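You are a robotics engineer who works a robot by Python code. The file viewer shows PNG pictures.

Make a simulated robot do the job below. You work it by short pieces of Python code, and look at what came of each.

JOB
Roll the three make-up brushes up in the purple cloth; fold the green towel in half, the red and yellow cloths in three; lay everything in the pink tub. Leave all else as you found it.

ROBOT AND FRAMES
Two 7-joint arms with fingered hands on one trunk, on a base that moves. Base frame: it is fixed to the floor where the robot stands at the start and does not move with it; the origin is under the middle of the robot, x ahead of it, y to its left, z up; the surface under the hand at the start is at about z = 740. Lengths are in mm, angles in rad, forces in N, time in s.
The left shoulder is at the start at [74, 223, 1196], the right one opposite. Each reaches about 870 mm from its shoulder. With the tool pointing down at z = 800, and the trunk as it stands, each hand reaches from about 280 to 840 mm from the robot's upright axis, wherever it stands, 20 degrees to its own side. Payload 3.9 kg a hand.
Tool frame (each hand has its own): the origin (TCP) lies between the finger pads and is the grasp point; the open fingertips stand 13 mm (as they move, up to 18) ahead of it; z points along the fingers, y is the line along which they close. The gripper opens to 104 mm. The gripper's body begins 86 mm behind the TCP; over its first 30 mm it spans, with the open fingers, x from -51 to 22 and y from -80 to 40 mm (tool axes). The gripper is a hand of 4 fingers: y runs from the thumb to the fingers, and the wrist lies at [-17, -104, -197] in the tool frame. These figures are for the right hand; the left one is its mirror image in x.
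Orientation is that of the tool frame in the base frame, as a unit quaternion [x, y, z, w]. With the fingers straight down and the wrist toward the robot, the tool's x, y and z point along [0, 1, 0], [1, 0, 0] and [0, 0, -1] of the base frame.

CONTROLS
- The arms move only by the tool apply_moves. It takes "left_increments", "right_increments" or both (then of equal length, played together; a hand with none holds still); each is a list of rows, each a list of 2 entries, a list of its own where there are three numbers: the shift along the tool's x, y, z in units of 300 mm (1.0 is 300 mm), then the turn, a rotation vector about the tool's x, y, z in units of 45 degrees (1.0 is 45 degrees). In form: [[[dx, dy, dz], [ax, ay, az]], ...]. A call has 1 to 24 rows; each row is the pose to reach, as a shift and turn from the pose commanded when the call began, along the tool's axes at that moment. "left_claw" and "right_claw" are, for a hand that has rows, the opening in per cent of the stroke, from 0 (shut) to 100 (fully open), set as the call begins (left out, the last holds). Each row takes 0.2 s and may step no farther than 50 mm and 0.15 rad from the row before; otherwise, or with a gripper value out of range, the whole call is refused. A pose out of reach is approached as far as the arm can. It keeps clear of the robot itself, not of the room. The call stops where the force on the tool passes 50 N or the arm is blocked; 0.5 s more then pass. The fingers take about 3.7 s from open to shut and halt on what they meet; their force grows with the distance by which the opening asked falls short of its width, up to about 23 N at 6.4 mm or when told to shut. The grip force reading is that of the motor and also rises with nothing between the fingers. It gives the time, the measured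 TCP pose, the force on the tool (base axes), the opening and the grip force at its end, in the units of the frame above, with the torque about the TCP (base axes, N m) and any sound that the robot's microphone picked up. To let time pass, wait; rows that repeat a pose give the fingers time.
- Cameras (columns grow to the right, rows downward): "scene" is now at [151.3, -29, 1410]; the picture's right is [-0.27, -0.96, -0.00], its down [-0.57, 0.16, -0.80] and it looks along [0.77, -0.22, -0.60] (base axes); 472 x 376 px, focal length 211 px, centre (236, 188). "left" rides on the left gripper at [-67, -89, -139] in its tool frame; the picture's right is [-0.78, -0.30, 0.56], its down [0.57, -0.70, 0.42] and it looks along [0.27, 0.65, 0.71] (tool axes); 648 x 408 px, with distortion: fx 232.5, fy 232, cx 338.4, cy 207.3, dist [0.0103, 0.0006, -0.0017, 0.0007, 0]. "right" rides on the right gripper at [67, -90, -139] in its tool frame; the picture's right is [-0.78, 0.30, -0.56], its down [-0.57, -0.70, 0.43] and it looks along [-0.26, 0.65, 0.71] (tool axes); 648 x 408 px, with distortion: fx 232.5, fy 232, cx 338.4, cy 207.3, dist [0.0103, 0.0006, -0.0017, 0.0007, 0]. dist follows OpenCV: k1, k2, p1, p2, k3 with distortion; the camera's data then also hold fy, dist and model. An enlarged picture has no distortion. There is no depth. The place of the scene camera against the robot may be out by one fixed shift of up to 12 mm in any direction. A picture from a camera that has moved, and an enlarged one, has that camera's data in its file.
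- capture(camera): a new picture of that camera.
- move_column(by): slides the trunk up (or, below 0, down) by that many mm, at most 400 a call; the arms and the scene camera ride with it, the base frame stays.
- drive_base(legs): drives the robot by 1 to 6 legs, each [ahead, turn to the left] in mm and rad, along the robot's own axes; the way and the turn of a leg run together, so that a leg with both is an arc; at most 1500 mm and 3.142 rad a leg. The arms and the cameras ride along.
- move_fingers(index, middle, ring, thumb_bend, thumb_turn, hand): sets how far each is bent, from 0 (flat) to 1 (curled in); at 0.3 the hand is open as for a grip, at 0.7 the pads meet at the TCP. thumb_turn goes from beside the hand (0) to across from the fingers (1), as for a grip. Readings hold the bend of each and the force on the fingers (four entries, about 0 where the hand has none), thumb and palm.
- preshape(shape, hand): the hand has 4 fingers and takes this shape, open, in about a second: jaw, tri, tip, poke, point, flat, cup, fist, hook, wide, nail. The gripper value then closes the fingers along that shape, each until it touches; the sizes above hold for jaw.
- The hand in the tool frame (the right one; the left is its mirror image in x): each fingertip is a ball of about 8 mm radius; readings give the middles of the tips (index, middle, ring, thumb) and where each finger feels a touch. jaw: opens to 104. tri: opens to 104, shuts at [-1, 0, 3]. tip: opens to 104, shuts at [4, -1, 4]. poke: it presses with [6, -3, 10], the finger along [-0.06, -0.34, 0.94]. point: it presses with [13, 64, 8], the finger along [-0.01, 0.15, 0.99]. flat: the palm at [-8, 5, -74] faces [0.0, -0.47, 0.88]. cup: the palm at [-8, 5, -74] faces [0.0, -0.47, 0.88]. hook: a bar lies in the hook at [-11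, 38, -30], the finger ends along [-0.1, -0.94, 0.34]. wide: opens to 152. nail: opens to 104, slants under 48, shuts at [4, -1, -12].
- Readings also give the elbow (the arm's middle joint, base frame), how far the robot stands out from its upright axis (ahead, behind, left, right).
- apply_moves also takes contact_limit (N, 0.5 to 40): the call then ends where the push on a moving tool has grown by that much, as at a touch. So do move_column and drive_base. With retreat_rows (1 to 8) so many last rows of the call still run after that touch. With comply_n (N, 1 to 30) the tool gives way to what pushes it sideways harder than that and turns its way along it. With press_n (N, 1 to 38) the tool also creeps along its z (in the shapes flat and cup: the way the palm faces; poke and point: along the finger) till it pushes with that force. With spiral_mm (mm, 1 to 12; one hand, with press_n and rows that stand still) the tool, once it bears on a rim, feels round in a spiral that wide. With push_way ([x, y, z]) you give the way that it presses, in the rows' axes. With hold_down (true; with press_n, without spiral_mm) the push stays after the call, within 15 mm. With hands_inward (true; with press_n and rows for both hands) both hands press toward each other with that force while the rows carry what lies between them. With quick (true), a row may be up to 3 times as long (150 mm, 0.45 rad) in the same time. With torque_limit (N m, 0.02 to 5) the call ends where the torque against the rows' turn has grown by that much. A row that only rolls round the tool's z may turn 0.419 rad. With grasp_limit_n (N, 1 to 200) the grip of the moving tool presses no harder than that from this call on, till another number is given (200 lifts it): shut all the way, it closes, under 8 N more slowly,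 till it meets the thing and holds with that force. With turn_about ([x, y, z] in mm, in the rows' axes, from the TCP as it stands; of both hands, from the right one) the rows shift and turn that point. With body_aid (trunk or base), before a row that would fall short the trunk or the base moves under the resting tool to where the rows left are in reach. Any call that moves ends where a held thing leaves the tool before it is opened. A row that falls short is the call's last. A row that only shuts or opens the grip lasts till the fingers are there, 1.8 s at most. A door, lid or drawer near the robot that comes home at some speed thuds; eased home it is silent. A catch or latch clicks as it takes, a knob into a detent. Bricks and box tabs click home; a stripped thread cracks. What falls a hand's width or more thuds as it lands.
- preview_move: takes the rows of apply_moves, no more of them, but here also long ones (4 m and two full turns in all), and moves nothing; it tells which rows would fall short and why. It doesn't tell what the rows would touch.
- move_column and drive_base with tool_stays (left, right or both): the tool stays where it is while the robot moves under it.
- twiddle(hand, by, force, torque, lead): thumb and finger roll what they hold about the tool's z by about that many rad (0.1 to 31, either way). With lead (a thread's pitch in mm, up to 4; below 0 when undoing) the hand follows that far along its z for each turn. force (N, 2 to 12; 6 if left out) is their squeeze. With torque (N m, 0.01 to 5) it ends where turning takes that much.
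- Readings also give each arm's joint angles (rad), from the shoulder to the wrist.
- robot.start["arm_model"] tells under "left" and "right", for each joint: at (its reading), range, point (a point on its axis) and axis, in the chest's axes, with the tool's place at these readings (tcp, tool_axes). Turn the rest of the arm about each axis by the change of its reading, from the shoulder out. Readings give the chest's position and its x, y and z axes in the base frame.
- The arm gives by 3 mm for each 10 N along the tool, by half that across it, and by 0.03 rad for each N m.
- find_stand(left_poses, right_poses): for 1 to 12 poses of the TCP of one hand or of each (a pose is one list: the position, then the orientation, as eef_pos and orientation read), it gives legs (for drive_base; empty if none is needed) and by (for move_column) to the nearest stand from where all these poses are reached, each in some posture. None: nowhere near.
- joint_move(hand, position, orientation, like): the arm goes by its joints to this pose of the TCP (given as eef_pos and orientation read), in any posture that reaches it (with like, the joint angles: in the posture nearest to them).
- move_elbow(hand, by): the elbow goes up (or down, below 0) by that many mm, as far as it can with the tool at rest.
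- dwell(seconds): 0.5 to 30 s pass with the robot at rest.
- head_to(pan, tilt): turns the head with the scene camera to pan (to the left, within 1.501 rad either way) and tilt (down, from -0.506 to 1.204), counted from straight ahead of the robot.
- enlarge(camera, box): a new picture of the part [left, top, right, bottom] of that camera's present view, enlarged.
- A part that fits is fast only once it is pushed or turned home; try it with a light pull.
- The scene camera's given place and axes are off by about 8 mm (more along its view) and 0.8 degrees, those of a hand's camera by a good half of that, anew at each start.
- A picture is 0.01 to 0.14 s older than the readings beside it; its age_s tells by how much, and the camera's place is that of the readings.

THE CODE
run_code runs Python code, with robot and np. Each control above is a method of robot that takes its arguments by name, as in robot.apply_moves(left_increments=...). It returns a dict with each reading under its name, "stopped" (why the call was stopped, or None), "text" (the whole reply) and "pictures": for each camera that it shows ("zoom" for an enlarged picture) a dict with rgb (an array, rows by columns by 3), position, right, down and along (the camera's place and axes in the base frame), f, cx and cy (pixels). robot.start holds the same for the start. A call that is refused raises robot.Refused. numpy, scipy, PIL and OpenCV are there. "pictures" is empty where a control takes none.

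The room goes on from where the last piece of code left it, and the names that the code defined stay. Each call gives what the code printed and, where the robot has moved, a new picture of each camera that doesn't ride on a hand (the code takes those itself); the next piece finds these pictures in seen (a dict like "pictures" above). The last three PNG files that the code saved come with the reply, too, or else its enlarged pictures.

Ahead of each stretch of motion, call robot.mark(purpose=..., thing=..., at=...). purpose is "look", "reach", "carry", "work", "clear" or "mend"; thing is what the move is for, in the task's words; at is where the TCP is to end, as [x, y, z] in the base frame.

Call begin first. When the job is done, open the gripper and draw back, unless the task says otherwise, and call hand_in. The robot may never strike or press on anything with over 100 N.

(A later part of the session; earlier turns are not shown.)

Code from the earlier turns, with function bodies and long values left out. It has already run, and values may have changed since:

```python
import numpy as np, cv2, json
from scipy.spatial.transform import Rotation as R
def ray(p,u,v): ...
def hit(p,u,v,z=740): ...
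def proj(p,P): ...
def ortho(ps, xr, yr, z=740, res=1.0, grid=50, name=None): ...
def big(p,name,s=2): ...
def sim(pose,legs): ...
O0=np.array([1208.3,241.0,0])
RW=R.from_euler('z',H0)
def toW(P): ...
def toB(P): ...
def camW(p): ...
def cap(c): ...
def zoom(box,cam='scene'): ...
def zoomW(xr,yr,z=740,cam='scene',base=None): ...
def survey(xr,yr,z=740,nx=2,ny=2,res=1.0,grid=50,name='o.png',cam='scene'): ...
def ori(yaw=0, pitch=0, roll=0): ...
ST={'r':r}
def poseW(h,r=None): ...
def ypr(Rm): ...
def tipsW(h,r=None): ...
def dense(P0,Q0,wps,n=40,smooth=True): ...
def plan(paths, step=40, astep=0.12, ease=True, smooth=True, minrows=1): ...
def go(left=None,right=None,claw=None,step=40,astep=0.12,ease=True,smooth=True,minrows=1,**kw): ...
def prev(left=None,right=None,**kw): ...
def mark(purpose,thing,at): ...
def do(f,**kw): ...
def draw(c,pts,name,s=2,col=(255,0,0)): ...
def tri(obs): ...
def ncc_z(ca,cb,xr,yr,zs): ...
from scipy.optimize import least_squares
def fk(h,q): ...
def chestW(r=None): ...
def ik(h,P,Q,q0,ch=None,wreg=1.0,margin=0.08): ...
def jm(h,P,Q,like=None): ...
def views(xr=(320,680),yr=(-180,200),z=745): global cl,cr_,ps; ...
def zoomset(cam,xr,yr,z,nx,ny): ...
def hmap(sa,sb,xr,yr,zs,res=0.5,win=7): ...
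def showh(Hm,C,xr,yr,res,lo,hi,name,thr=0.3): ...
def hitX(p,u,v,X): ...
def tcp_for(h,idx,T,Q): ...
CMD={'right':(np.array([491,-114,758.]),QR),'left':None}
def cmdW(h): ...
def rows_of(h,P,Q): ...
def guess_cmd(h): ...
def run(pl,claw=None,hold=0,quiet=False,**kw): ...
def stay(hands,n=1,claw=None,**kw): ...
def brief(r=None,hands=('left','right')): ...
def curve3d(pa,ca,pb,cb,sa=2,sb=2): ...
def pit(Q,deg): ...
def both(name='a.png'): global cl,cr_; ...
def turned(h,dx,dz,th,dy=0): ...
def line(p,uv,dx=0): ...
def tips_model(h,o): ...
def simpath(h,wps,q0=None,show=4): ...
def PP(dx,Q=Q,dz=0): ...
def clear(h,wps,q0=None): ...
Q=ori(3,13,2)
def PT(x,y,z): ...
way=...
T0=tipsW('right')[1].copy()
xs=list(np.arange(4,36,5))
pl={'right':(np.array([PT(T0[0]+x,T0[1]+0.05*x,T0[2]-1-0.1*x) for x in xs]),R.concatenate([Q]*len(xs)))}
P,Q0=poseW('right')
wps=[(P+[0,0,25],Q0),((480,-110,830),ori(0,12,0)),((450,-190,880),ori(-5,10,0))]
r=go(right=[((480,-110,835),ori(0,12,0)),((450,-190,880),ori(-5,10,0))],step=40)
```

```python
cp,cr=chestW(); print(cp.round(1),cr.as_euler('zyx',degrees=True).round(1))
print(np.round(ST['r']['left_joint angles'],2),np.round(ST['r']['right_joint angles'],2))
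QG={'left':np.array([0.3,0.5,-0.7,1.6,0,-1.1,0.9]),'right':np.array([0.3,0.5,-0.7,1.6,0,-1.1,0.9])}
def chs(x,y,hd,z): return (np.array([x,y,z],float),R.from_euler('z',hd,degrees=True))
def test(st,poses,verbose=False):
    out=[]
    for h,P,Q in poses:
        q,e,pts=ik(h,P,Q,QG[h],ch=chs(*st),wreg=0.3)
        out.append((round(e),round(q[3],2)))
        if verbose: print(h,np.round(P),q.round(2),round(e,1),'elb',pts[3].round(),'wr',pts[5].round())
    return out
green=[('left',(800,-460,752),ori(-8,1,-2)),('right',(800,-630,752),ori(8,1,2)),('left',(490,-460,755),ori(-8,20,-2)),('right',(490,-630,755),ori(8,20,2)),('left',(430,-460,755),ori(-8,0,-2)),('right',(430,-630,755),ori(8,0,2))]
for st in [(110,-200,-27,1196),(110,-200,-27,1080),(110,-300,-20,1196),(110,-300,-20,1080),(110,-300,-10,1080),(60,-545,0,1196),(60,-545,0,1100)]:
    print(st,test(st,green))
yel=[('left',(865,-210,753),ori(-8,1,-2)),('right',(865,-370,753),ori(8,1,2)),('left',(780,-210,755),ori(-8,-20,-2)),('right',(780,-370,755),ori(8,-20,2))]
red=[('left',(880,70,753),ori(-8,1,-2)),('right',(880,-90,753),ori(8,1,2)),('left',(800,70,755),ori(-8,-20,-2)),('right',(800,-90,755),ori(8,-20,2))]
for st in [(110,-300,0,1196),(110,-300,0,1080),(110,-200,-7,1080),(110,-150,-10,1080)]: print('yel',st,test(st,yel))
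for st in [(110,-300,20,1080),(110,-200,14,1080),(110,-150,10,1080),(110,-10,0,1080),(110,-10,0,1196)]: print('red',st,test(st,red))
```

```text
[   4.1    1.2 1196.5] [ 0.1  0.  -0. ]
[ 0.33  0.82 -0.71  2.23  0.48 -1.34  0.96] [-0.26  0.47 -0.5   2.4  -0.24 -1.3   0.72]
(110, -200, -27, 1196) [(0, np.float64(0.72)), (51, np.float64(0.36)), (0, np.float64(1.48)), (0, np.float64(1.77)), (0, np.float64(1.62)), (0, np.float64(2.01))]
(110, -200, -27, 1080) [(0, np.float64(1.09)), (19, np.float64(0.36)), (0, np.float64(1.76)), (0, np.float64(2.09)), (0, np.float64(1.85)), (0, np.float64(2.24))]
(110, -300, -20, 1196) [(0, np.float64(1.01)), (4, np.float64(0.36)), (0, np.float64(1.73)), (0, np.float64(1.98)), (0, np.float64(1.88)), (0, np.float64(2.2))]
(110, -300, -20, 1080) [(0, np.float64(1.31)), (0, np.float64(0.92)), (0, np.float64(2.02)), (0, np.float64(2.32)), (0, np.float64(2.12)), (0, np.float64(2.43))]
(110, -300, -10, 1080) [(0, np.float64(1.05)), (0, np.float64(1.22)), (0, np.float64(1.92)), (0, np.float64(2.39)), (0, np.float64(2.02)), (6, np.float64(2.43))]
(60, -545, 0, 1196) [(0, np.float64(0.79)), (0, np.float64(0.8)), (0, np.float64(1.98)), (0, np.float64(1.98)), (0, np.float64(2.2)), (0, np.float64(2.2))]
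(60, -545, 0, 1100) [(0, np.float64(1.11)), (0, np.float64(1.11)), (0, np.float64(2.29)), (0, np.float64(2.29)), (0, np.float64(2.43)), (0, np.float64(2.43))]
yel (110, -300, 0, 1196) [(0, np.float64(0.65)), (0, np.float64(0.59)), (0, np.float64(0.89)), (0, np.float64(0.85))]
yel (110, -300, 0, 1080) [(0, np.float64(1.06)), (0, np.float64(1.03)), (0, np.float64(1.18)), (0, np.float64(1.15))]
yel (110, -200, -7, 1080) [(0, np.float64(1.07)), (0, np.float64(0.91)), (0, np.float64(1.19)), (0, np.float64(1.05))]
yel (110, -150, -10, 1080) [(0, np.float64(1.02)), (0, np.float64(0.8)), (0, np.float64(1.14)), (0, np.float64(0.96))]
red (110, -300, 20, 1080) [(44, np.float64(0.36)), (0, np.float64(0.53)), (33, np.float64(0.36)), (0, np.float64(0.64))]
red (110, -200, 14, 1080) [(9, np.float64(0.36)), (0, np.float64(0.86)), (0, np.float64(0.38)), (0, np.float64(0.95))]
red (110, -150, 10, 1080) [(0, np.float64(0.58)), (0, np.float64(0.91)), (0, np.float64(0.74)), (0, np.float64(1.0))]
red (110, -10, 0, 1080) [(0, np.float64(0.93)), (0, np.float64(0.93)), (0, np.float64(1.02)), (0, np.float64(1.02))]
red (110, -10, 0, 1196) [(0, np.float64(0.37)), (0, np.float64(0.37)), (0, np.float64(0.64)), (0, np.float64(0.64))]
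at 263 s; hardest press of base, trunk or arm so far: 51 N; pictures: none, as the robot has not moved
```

```python
z=zoom((140,240,400,360),'scene'); big(z,'b.png',2)
p=cap('scene'); print(np.round(p['position']))
for n,(u,v) in {'left foot':(175.5,292),'right foot':(346.5,290),'left top':(173,270),'right top':(357,270)}.items():
    print(n,[hit(p,u,v,zz).round().tolist() for zz in (0,200,400)])
for n,(u,v) in {'base front':(236,318),'base corner':(200,322),'base side':(191,337)}.items():
    print(n,[hit(p,u,v,zz).round().tolist() for zz in (150,250,350)])
print(O0,RW.as_euler('zyx'))
```

```text
[1.400e+02 1.000e+00 1.381e+03]
left foot [[367.0, 362.0, 0.0], [335.0, 310.0, 200.0], [302.0, 257.0, 400.0]]
right foot [[380.0, -660.0, 0.0], [345.0, -564.0, 200.0], [310.0, -468.0, 400.0]]
left top [[493.0, 399.0, 0.0], [442.0, 341.0, 200.0], [391.0, 284.0, 400.0]]
right top [[495.0, -761.0, 0.0], [443.0, -650.0, 200.0], [392.0, -540.0, 400.0]]
base front [[225.0, 1.0, 150.0], [218.0, 1.0, 250.0], [212.0, 1.0, 350.0]]
base corner [[208.0, 179.0, 150.0], [203.0, 165.0, 250.0], [197.0, 150.0, 350.0]]
base side [[148.0, 216.0, 150.0], [147.0, 198.0, 250.0], [147.0, 181.0, 350.0]]
[1208.3  241.     0. ] [-1.69  0.   -0.  ]
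at 263 s; hardest press of base, trunk or arm so far: 51 N; pictures: b.png
```

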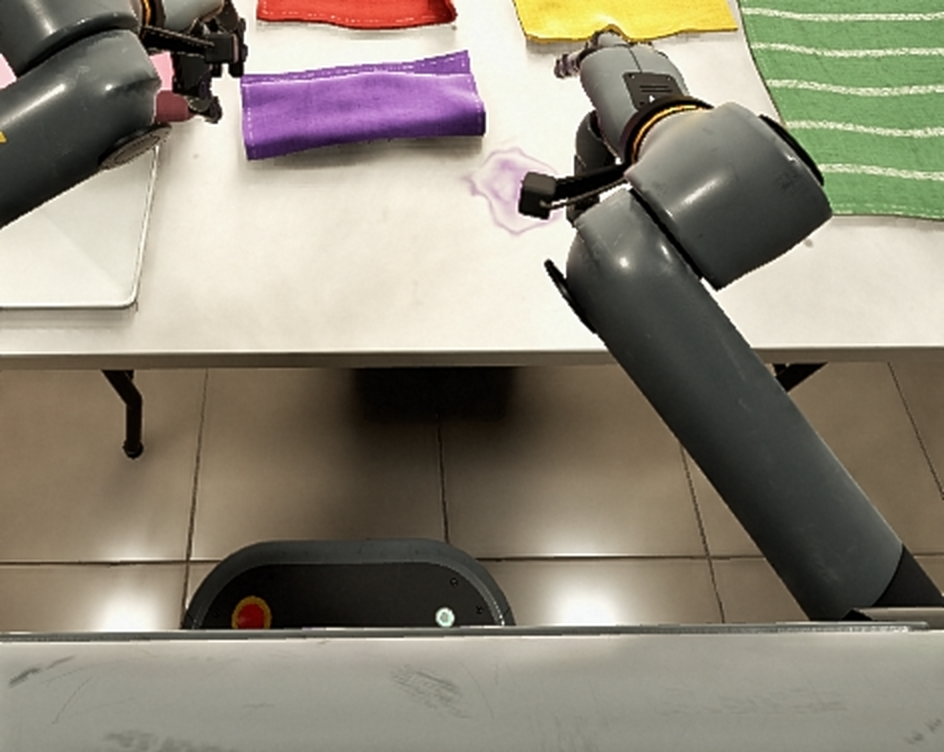

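```python
def best(x,y,z,poses,hds):
    res=[]
    for hd in hds:
        o=test((x,y,hd,z),poses); res.append((max(e for e,_ in o),-min(q for _,q in o),hd,max(q for _,q in o)))
    e,q,hd,qm=min(res); return f'hd {hd} err {e} q4 {-q:.2f}..{qm:.2f}'
yel=[('left',(862,-215,753),ori(-8,1,-2)),('right',(862,-368,753),ori(8,1,2))]
red=[('left',(878,70,753),ori(-8,1,-2)),('right',(878,-88,753),ori(8,1,2))]
tub=[('left',(800,380,900),ori(0,10,0)),('right',(800,210,900),ori(10,10,0)),('left',(720,380,760),ori(0,0,0)),('right',(720,210,760),ori(10,0,0))]
gp=[('left',(500,-465,753),ori(-15,0,0)),('right',(500,-630,753),ori(0,0,0))]
for y in (-150,-100,-50):
  for z in (1130,):
    print(y,z,'red',best(125,y,z,red,range(0,21,3)),'| yel',best(125,y,z,yel,range(-24,1,3)),'| tub',best(125,y,z,tub,range(10,46,5)),'| gp',best(125,y,z,gp,range(-60,-19,8)))
for y in (-330,-380): print(y,best(100,y,1160,green,range(-24,1,4)))
```

```text
-150 1130 red hd 6 err 0 q4 0.74..0.83 | yel hd -9 err 0 q4 0.87..0.97 | tub hd 25 err 0 q4 0.62..0.84 | gp hd -44 err 0 q4 1.69..1.80
-100 1130 red hd 6 err 0 q4 0.82..0.92 | yel hd -9 err 0 q4 0.76..0.84 | tub hd 20 err 0 q4 0.93..1.19 | gp hd -44 err 0 q4 1.55..1.61
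-50 1130 red hd 3 err 0 q4 0.89..0.95 | yel hd -12 err 0 q4 0.58..0.59 | tub hd 20 err 0 q4 1.19..1.32 | gp hd -44 err 0 q4 1.36..1.40
-330 hd -12 err 0 q4 0.93..2.36
-380 hd -8 err 0 q4 1.03..2.41
at 263 s; hardest press of base, trunk or arm so far: 51 N; pictures: none, as the robot has not moved
```

```python
def baseW():
    x,y,h=ST['r']['robot x, y, heading']; P=toW([x,y,0]); return np.array([P[0],P[1],h+1.69])
def legs_to(x,y,hd,arc=90):
    p0=baseW()
    def f(v):
        e=sim(p0,[[0,v[0]],[v[1],0],[arc,np.radians(hd)-p0[2]-v[0]]])[-1]; return e[:2]-[x,y]
    s=least_squares(f,[np.arctan2(y-p0[1],x-p0[0])-p0[2],np.hypot(x-p0[0],y-p0[1])-arc]).x
    return [[0,float(s[0])],[float(s[1]),0],[arc,float(np.radians(hd)-p0[2]-s[0])]]
print(baseW(), best(100,-350,1196,green,range(-24,1,3)))
legs=legs_to(100,-350,-12); print(np.round(legs,2))
mark('reach','green towel',(560,-600,880))
r=do('drive_base',legs=legs); brief(); b=baseW(); print(b[:2].round(),np.degrees(b[2]).round(1))
CMD['left']=CMD['right']=None
```

```text
[4.801614   0.27295244 0.        ] hd -9 err 0 q4 0.81..2.28
[[  0.    -1.44]
 [290.75   0.  ]
 [ 90.     1.23]]
t 271.6 stopped: None | chest z 1196.6
  left [ 611.6 -349.1  880.9] [-20.   -4.8  -7.6] F [ 0.1  0.4 -0.1] open 28.5 gf 0.0 ff [0.0, 0.0, 0.0, 0.0, 0.1, 0.0] elb [ 371.   17. 1006.]
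  right [ 499.8 -630.5  880.2] [-17.3   9.9  -0.2] F [-0.2 -0.5  0.4] open 101.4 gf 0.1 ff [0.1, 0.0, 0.0, 0.0, 0.0, 0.0] elb [  50. -685.  935.]
   ['hardest press of base, trunk or arm so far: 51 N', 'stops so far: 1']
[ 106. -348.] -12.2
at 272 s; hardest press of base, trunk or arm so far: 51 N; pictures: scene
```

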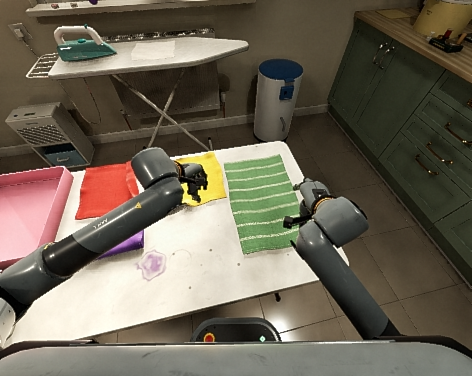

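```python
ps=survey((390,900),(-740,-360),742,nx=1,ny=2,res=0.6,grid=20)
pl_=cap('left'); pr_=cap('right')
a=ortho([pl_],(390,900),(-740,-360),742,res=0.8,grid=20,name='l.png')
a=ortho([pr_],(390,900),(-740,-360),742,res=0.8,grid=20,name='r.png')
from PIL import Image
A=Image.open('l.png');B=Image.open('r.png');C=Image.new('RGB',(A.width*2,A.height));C.paste(A,(0,0));C.paste(B,(A.width,0));C.save('c.png')
import os; os.remove('l.png'); os.remove('r.png')
both()
```

```text
at 272 s; hardest press of base, trunk or arm so far: 51 N; pictures: o.png, c.png, a.png
```

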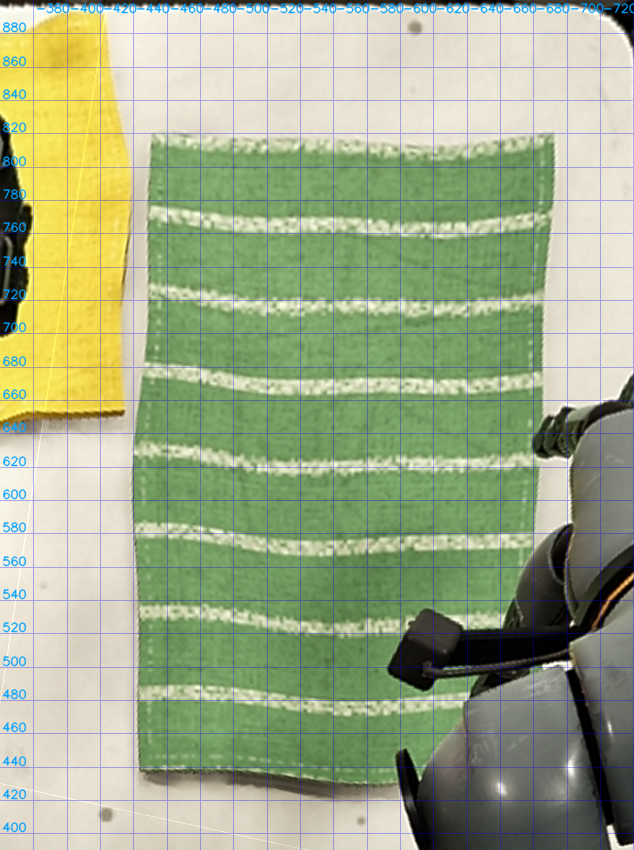

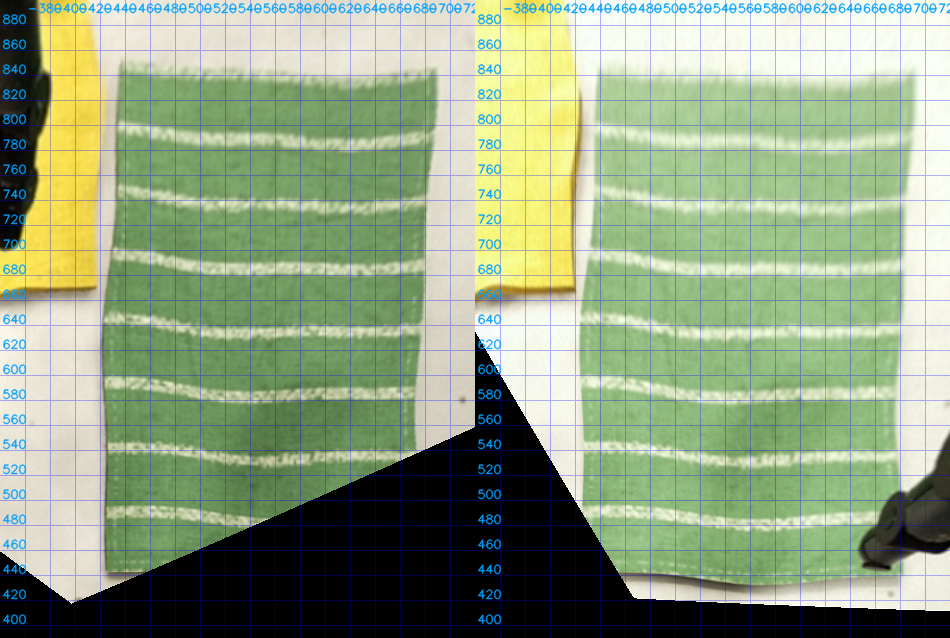

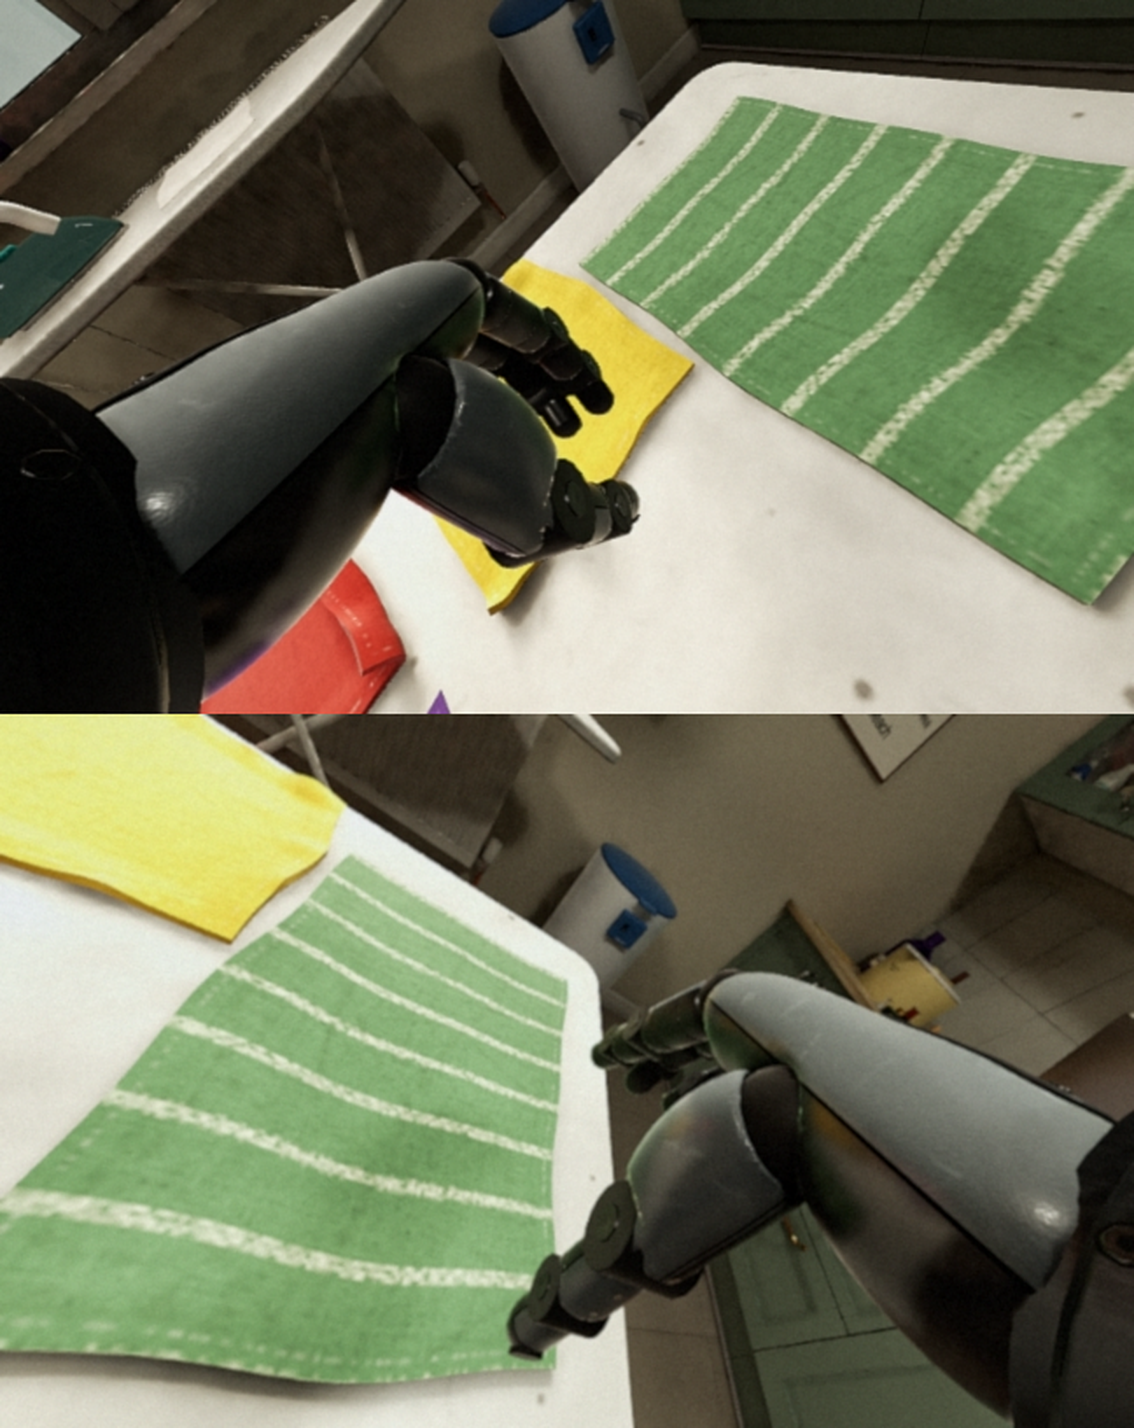

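```python
QL=ori(-9,1,-2); QR=ori(7,1,2)
wl=[((740,-450,850),ori(-13,0,-4)),((798,-478,785),QL)]
wr=[((700,-655,855),ori(-3,5,1)),((795,-648,785),QR)]
clear('left',wl); clear('right',wr)
def camsep(wl,wr):
    pl=plan({'left':wl,'right':wr}); cl=pl['left'][0]+pl['left'][1].apply([-67,-89,-139]); cr_=pl['right'][0]+pl['right'][1].apply([67,-90,-139])
    d=np.linalg.norm(cl-cr_,axis=1); print('camsep min',d.min().round(),'end',d[-1].round()); return d.min()
assert camsep(wl,wr)>50
mark('reach','green towel',(797,-563,785))
r=go(left=wl,right=wr,claw=46)
def duo(xr,yr,z,res=0.5,grid=20,name='c.png',ps=None):
    ims=[]
    for p in ps or (cap('left'),cap('right')):
        ortho([p],xr,yr,z,res=res,grid=grid,name='t_.png'); ims.append(Image.open('t_.png').convert('RGB').copy()); os.remove('t_.png')
    w,h=ims[0].size
    if w>h*1.1:
        C=Image.new('RGB',(w,h*len(ims)))
        for i,m in enumerate(ims): C.paste(m,(0,h*i))
    else:
        C=Image.new('RGB',(w*len(ims),h))
        for i,m in enumerate(ims): C.paste(m,(w*i,0))
    C.save(name)
duo((720,880),(-720,-400),744,res=0.35); both()
print(np.round(tipsW('left')),np.round(tipsW('right')))
```

```text
left lowest wrist [ 695. -438.  979.] last wrist [ 695. -438.  979.] max err 0.0 q [ 0.85  0.25 -0.97  1.04  0.28 -1.    1.11] elb [ 459. -185. 1022.]
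right lowest wrist [ 691. -685.  979.] last wrist [ 691. -685.  979.] max err 0.0 q [ 0.75  0.3  -0.49  0.97  0.59 -0.87  0.09] elb [ 342. -673. 1014.]
camsep min 73.0 end 73.0
t 274.2 stopped: None | chest z 1196.6
  left [ 797.9 -477.9  784.9] [-9.2  0.8 -1.8] F [0.2 0.4 0.1] open 43.8 gf 0.2 ff [0.1, 0.0, 0.0, 0.0, 0.0, 0.0] elb [ 456. -187. 1019.]
  right [ 795.1 -647.8  784.3] [7.  0.9 1.9] F [0.3 0.3 0.8] open 45.8 gf 0.0 ff [0.0, 0.1, 0.0, 0.0, 0.1, 0.0] elb [ 342. -672. 1014.]
   ['hardest press of base, trunk or arm so far: 51 N', 'stops so far: 1']
[[ 827. -492.  782.]
 [ 830. -472.  781.]
 [ 833. -451.  784.]
 [ 766. -473.  781.]] [[ 824. -634.  781.]
 [ 827. -655.  781.]
 [ 829. -676.  783.]
 [ 763. -652.  781.]]
at 274 s; hardest press of base, trunk or arm so far: 51 N; pictures: scene, c.png, a.png
```

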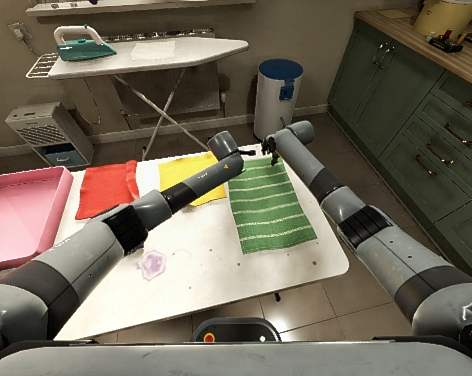

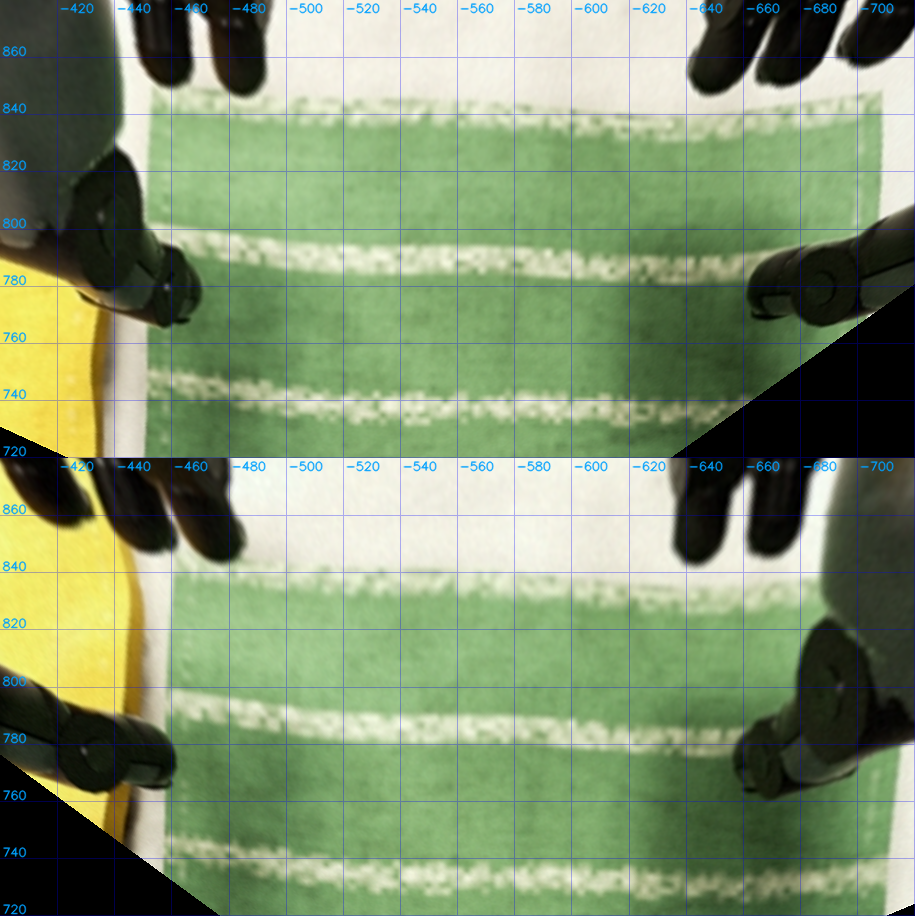

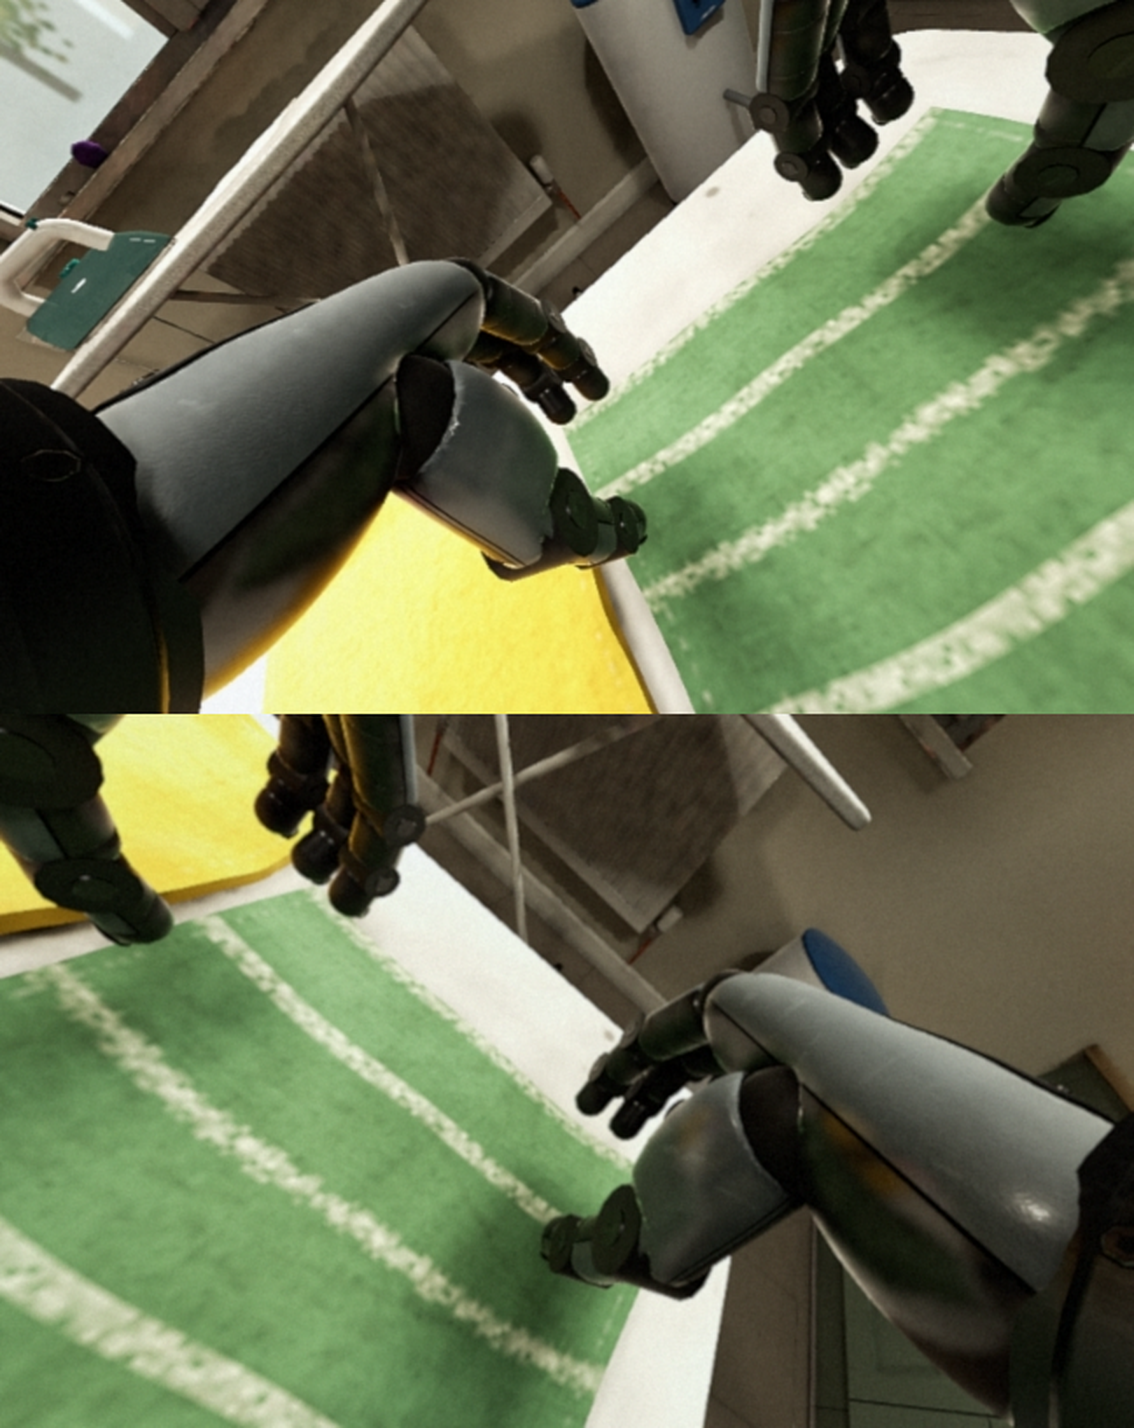

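```python
wl=[((805,-495,772),QL),((807,-497,761),QL)]
wr=[((797,-666,772),QR),((797,-668,761),QR)]
mark('reach','green towel',(802,-582,755))
r=go(left=wl,right=wr,step=12,contact_limit=4)
r=stay(('left','right'),4,press_n=6)
print(np.round(tipsW('left')),np.round(tipsW('right')))
duo((720,880),(-730,-410),744,res=0.35)
```

```text
t 276.2 stopped: None | chest z 1196.6
  left [ 807.3 -497.3  761.4] [-8.9  1.  -2.2] F [0.  0.5 0. ] open 43.8 gf 0.1 ff [0.1, 0.0, 0.1, 0.0, 0.0, 0.0] elb [ 455. -224. 1028.]
  right [ 796.8 -668.1  761.3] [6.8 1.  1.9] F [ 0.2 -0.2  0.7] open 45.8 gf 0.1 ff [0.1, 0.0, 0.0, 0.1, 0.0, 0.1] elb [ 349. -670. 1020.]
   ['hardest press of base, trunk or arm so far: 51 N', 'stops so far: 1']
t 277.5 stopped: None | chest z 1196.7
  left [ 807.6 -497.3  755.3] [-8.9  1.1 -2.2] F [0.5 0.6 3.2] open 46.1 gf 0.0 ff [0.1, 0.0, 0.0, 0.0, 0.1, 0.0] elb [ 453. -228. 1028.]
  right [ 797.5 -667.8  755.5] [7.  1.  1.9] F [-0.1 -0.4  3.2] open 46.0 gf 0.0 ff [0.1, 0.0, 0.1, 0.0, 0.1, 0.0] elb [ 352. -666. 1022.]
   ['hardest press of base, trunk or arm so far: 51 N', 'stops so far: 1']
[[ 837. -512.  752.]
 [ 840. -491.  752.]
 [ 843. -470.  754.]
 [ 776. -492.  751.]] [[ 826. -654.  752.]
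 [ 830. -675.  752.]
 [ 832. -696.  754.]
 [ 766. -671.  752.]]
at 277 s; hardest press of base, trunk or arm so far: 51 N; pictures: scene, c.png
```

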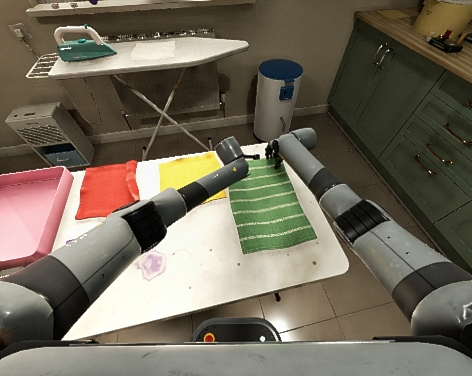

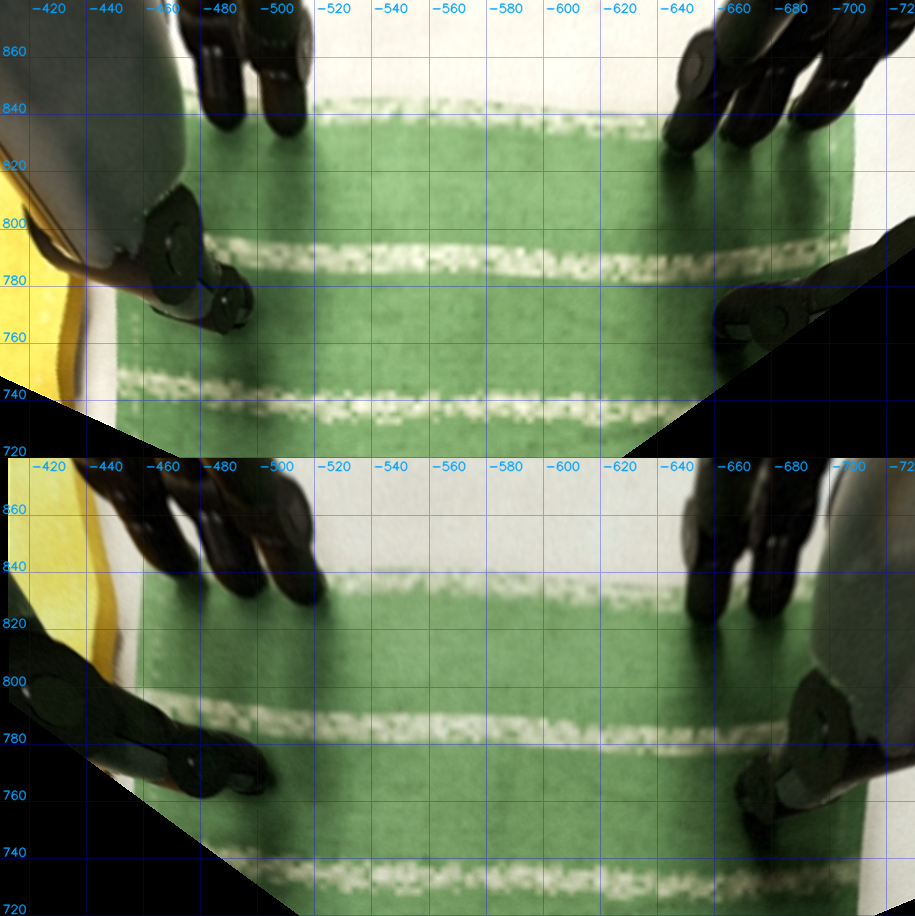

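```python
mark('work','green towel',(802,-582,755))
r=stay(('left','right'),2,press_n=7)
r=stay(('left','right'),10,claw=0,press_n=6,grasp_limit_n=15)
both()
```

```text
t 278.4 stopped: None | chest z 1196.6
  left [ 807.4 -497.7  755.1] [-8.9  1.1 -2.2] F [0.1 1.2 6.7] open 45.8 gf 0.1 ff [0.0, 0.0, 0.0, 0.0, 0.0, 0.0] elb [ 454. -230. 1029.]
  right [ 797.5 -667.7  755. ] [7.  1.1 1.9] F [ 0.4 -1.   6.4] open 46.0 gf 0.2 ff [0.0, 0.0, 0.0, 0.0, 0.0, 0.0] elb [ 354. -666. 1023.]
   ['hardest press of base, trunk or arm so far: 51 N', 'stops so far: 1']
t 282.3 stopped: None | chest z 1196.5
  left [ 807.6 -499.   753.9] [-9.1  1.4 -2.2] F [ 1.8 -0.6  5.6] open 2.5 gf 15.2 ff [0.0, 0.1, 0.1, 0.1, 0.1, 0.0] elb [ 453. -231. 1029.]
  right [ 798.  -666.5  753.7] [7.1 1.2 1.9] F [1.  0.6 5.9] open 0.6 gf 15.0 ff [0.0, 0.1, 0.1, 0.0, 0.1, 0.0] elb [ 354. -665. 1022.]
   ['hardest press of base, trunk or arm so far: 51 N', 'stops so far: 1']
at 282 s; hardest press of base, trunk or arm so far: 51 N; pictures: scene, a.png
```

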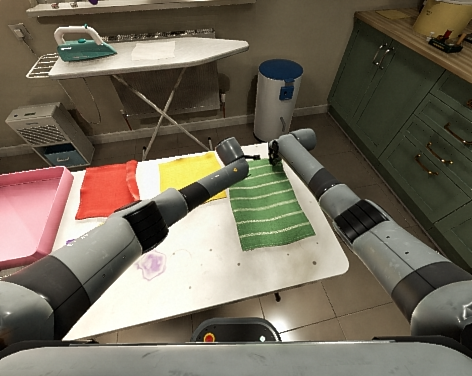

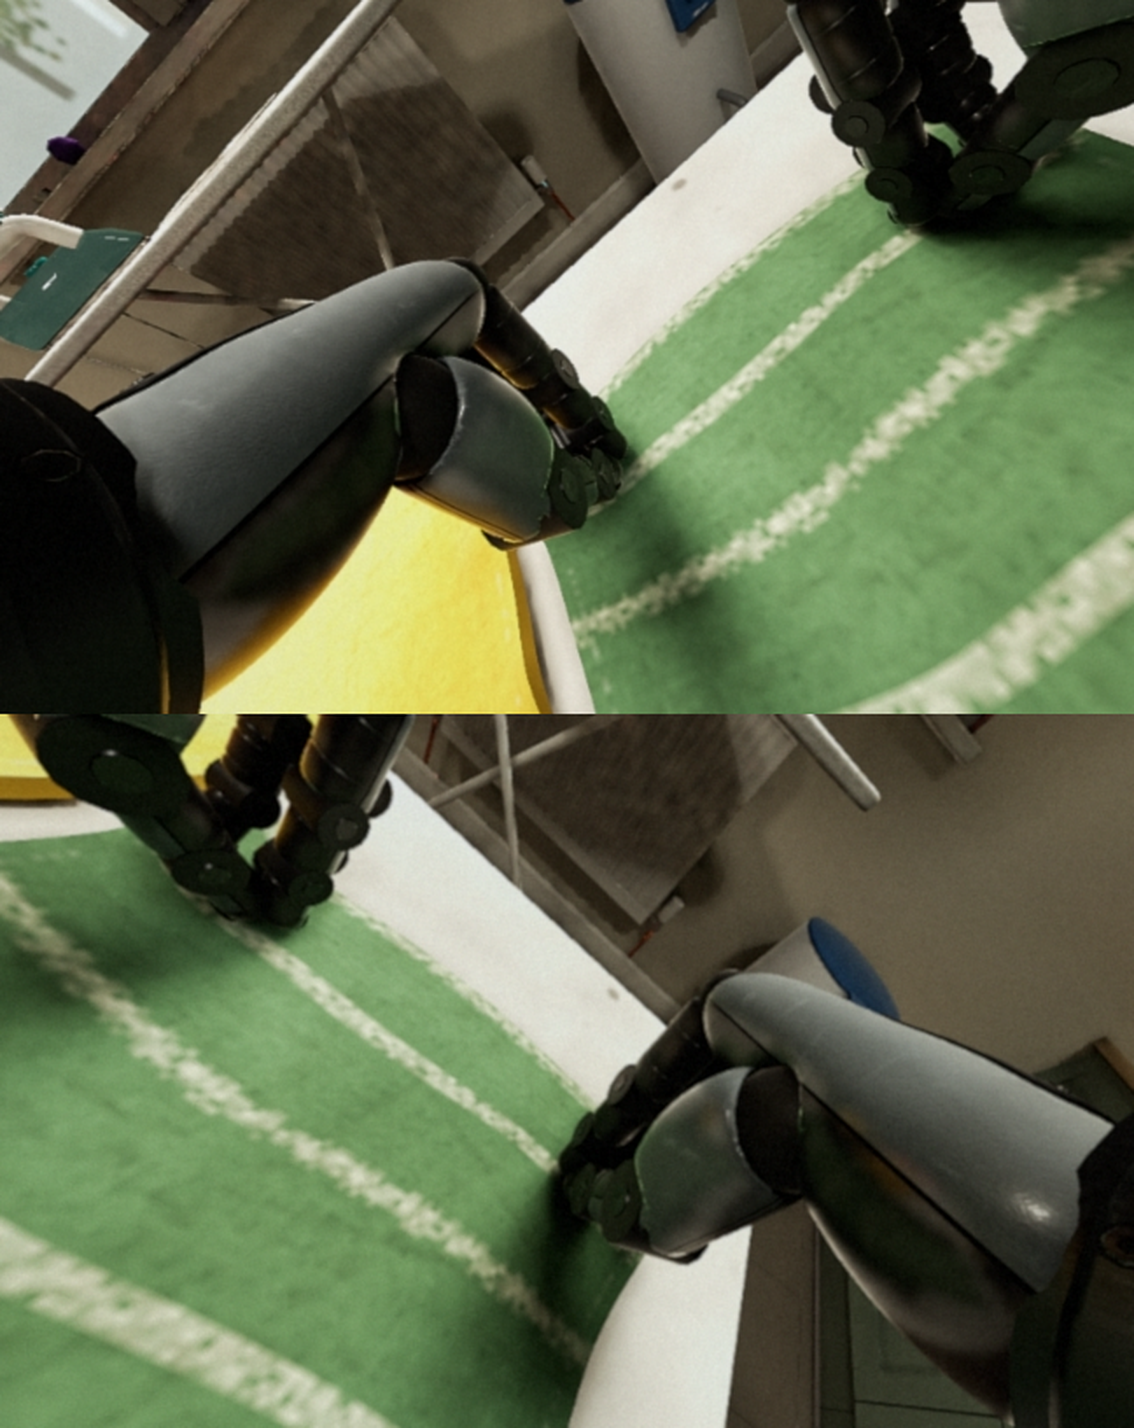

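```python
wl=[((803,-498,785),QL)]; wr=[((794,-667,785),QR)]
r=go(left=wl,right=wr,step=10)
both()
```

```text
t 283.3 stopped: stopped in row 4 (right hand): the held thing left the tool; the commanded pose is now the measured one | chest z 1196.3
  left [ 805.1 -497.   773.8] [-8.9  1.1 -2.2] F [0.2 0.2 0. ] open 1.6 gf 14.9 ff [0.0, 0.0, 0.0, 0.0, 0.0, 0.0] elb [ 456. -216. 1026.]
  right [ 794.6 -667.9  773.7] [6.8 1.  1.9] F [ 0.2 -0.2  0.4] open 0.9 gf 14.8 ff [0.0, 0.0, 0.0, 0.0, 0.0, 0.0] elb [ 344. -675. 1017.]
   ['hardest press of base, trunk or arm so far: 51 N', 'stops so far: 1']
at 283 s; hardest press of base, trunk or arm so far: 51 N; pictures: scene, a.png
```

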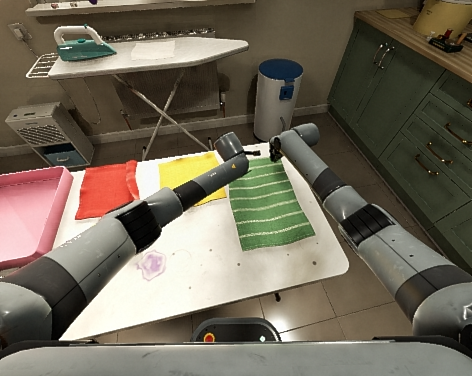

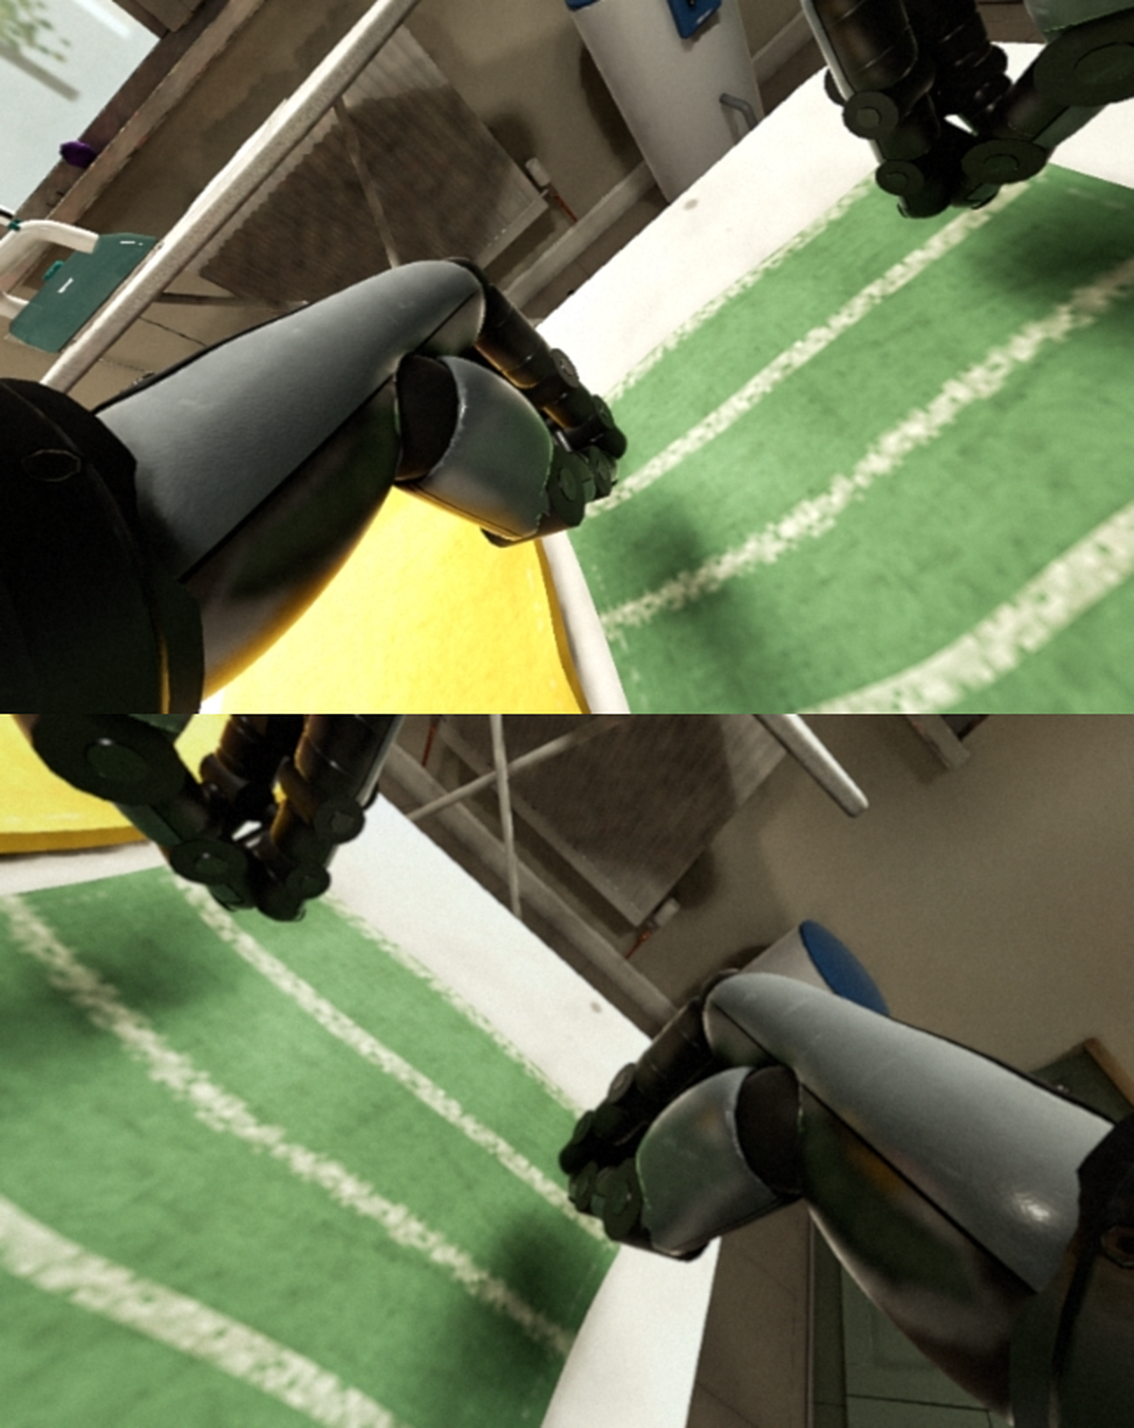

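```python
CMD['left']=CMD['right']=None
mark('mend','green towel',(795,-582,765))
QL=ori(-8,0.3,-2); QR=ori(6,0.3,2)
r=go(left=[((797,-497,768),QL)],right=[((787,-668,768),QR)],claw=82,minrows=10,ease=False)
print(np.round(ST['r']['left_fingertips'],1).tolist(),np.round(tipsW('left')).tolist(),np.round(tipsW('right')).tolist())
duo((720,890),(-730,-410),744,res=0.35)
zoomW((400,880),(-740,-420),744,'scene')
```

```text
t 285.8 stopped: None | chest z 1196.3
  left [ 797.7 -496.6  767.1] [-7.8  0.4 -2.1] F [0.2 0.2 0. ] open 80.3 gf 0.0 ff [0.0, 0.0, 0.0, 0.1, 0.0, 0.1] elb [ 453. -215. 1022.]
  right [ 787.  -667.5  767.7] [6.  0.3 1.8] F [ 0.2 -0.4  0.5] open 84.2 gf 0.0 ff [0.0, 0.1, 0.0, 0.0, 0.1, 0.0] elb [ 338. -677. 1011.]
   ['hardest press of base, trunk or arm so far: 51 N', 'stops so far: 1']
[[-10.7, 47.7, 3.4], [10.7, 48.1, 4.3], [34.0, 48.1, 0.8], [0.2, -50.8, 3.1]] [[844.0, -514.0, 764.0], [847.0, -493.0, 763.0], [850.0, -469.0, 765.0], [747.0, -490.0, 764.0]] [[834.0, -651.0, 763.0], [837.0, -673.0, 763.0], [840.0, -696.0, 766.0], [737.0, -673.0, 765.0]]
at 286 s; hardest press of base, trunk or arm so far: 51 N; pictures: scene, c.png
```

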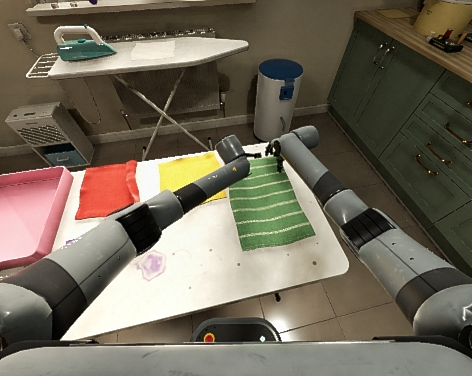

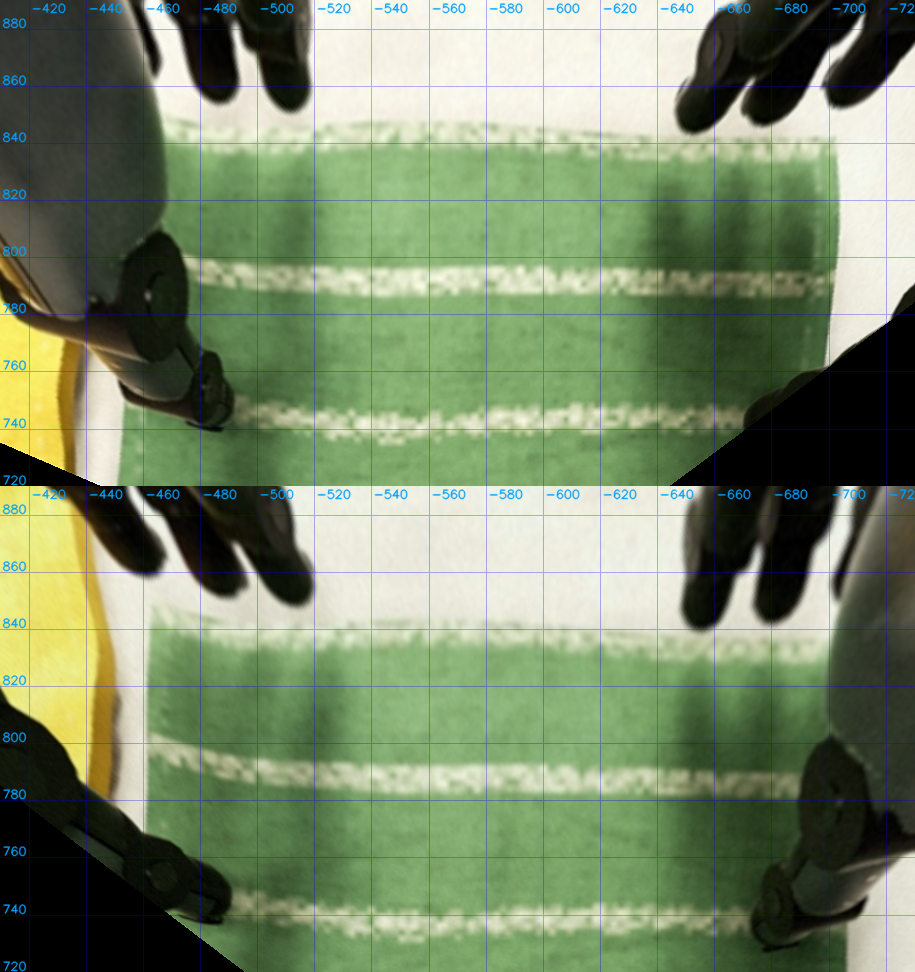

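```python
mark('work','green towel',(785,-580,755))
r=go(left=[((789,-497,759),QL)],right=[((779,-663,759),QR)],step=8,contact_limit=4)
r=stay(('left','right'),5,press_n=8)
def cop(h):
    r=ST['r']; F=RW.inv().apply(r[h+'_ft_force']); T=RW.inv().apply(r[h+'_ft_torque']); return F.round(1),T.round(3)
print(cop('left'),cop('right'))
r=stay(('left','right'),8,claw=42,press_n=8,grasp_limit_n=15)
print(cop('left'),cop('right'))
both()
```

```text
t 286.7 stopped: None | chest z 1196.3
  left [ 788.4 -497.2  759.2] [-8.2  0.  -2. ] F [0.1 0.2 0.3] open 80.3 gf 0.1 ff [0.0, 0.1, 0.1, 0.0, 0.0, 0.0] elb [ 449. -212. 1017.]
  right [ 779.4 -663.4  758.9] [6.  0.3 1.8] F [ 0.3 -0.4  0.7] open 84.2 gf 0.0 ff [0.0, 0.1, 0.0, 0.0, 0.0, 0.0] elb [ 331. -677. 1004.]
   ['hardest press of base, trunk or arm so far: 51 N', 'stops so far: 1']
t 288.2 stopped: None | chest z 1196.5
  left [ 788.6 -498.5  754.3] [-8.3  0.3 -2. ] F [0.9 1.3 7.8] open 84.2 gf 3.0 ff [0.1, 0.0, 0.1, 0.0, 0.1, 0.0] elb [ 448. -218. 1017.]
  right [ 779.5 -662.2  754.6] [6.1 0.4 1.8] F [ 0.9 -0.3  5.9] open 73.2 gf 1.5 ff [0.0, 0.1, 0.1, 0.0, 0.1, 0.1] elb [ 333. -675. 1004.]
   ['hardest press of base, trunk or arm so far: 51 N', 'stops so far: 1']
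(array([0.9, 1.3, 7.8]), array([-0.017,  0.058,  0.02 ])) (array([ 0.9, -0.3,  5.9]), array([-0.037,  0.056,  0.01 ]))
t 290.6 stopped: None | chest z 1196.6
  left [ 788.5 -499.3  754.5] [-8.5  0.5 -2.2] F [ 2.6 -0.8  9.6] open 24.8 gf 0.7 ff [0.0, 0.1, 0.0, 0.0, 0.1, 0.0] elb [ 448. -218. 1017.]
  right [ 780.4 -661.3  753.9] [6.2 0.8 1.8] F [1.9 0.3 8.5] open 27.5 gf 0.4 ff [0.0, 0.0, 0.1, 0.0, 0.0, 0.1] elb [ 332. -674. 1004.]
   ['hardest press of base, trunk or arm so far: 51 N', 'stops so far: 1']
(array([ 2.6, -0.8,  9.6]), array([ 0.001, -0.01 , -0.04 ])) (array([1.9, 0.3, 8.5]), array([-0.06 , -0.007,  0.01 ]))
at 291 s; hardest press of base, trunk or arm so far: 51 N; pictures: scene, a.png
```

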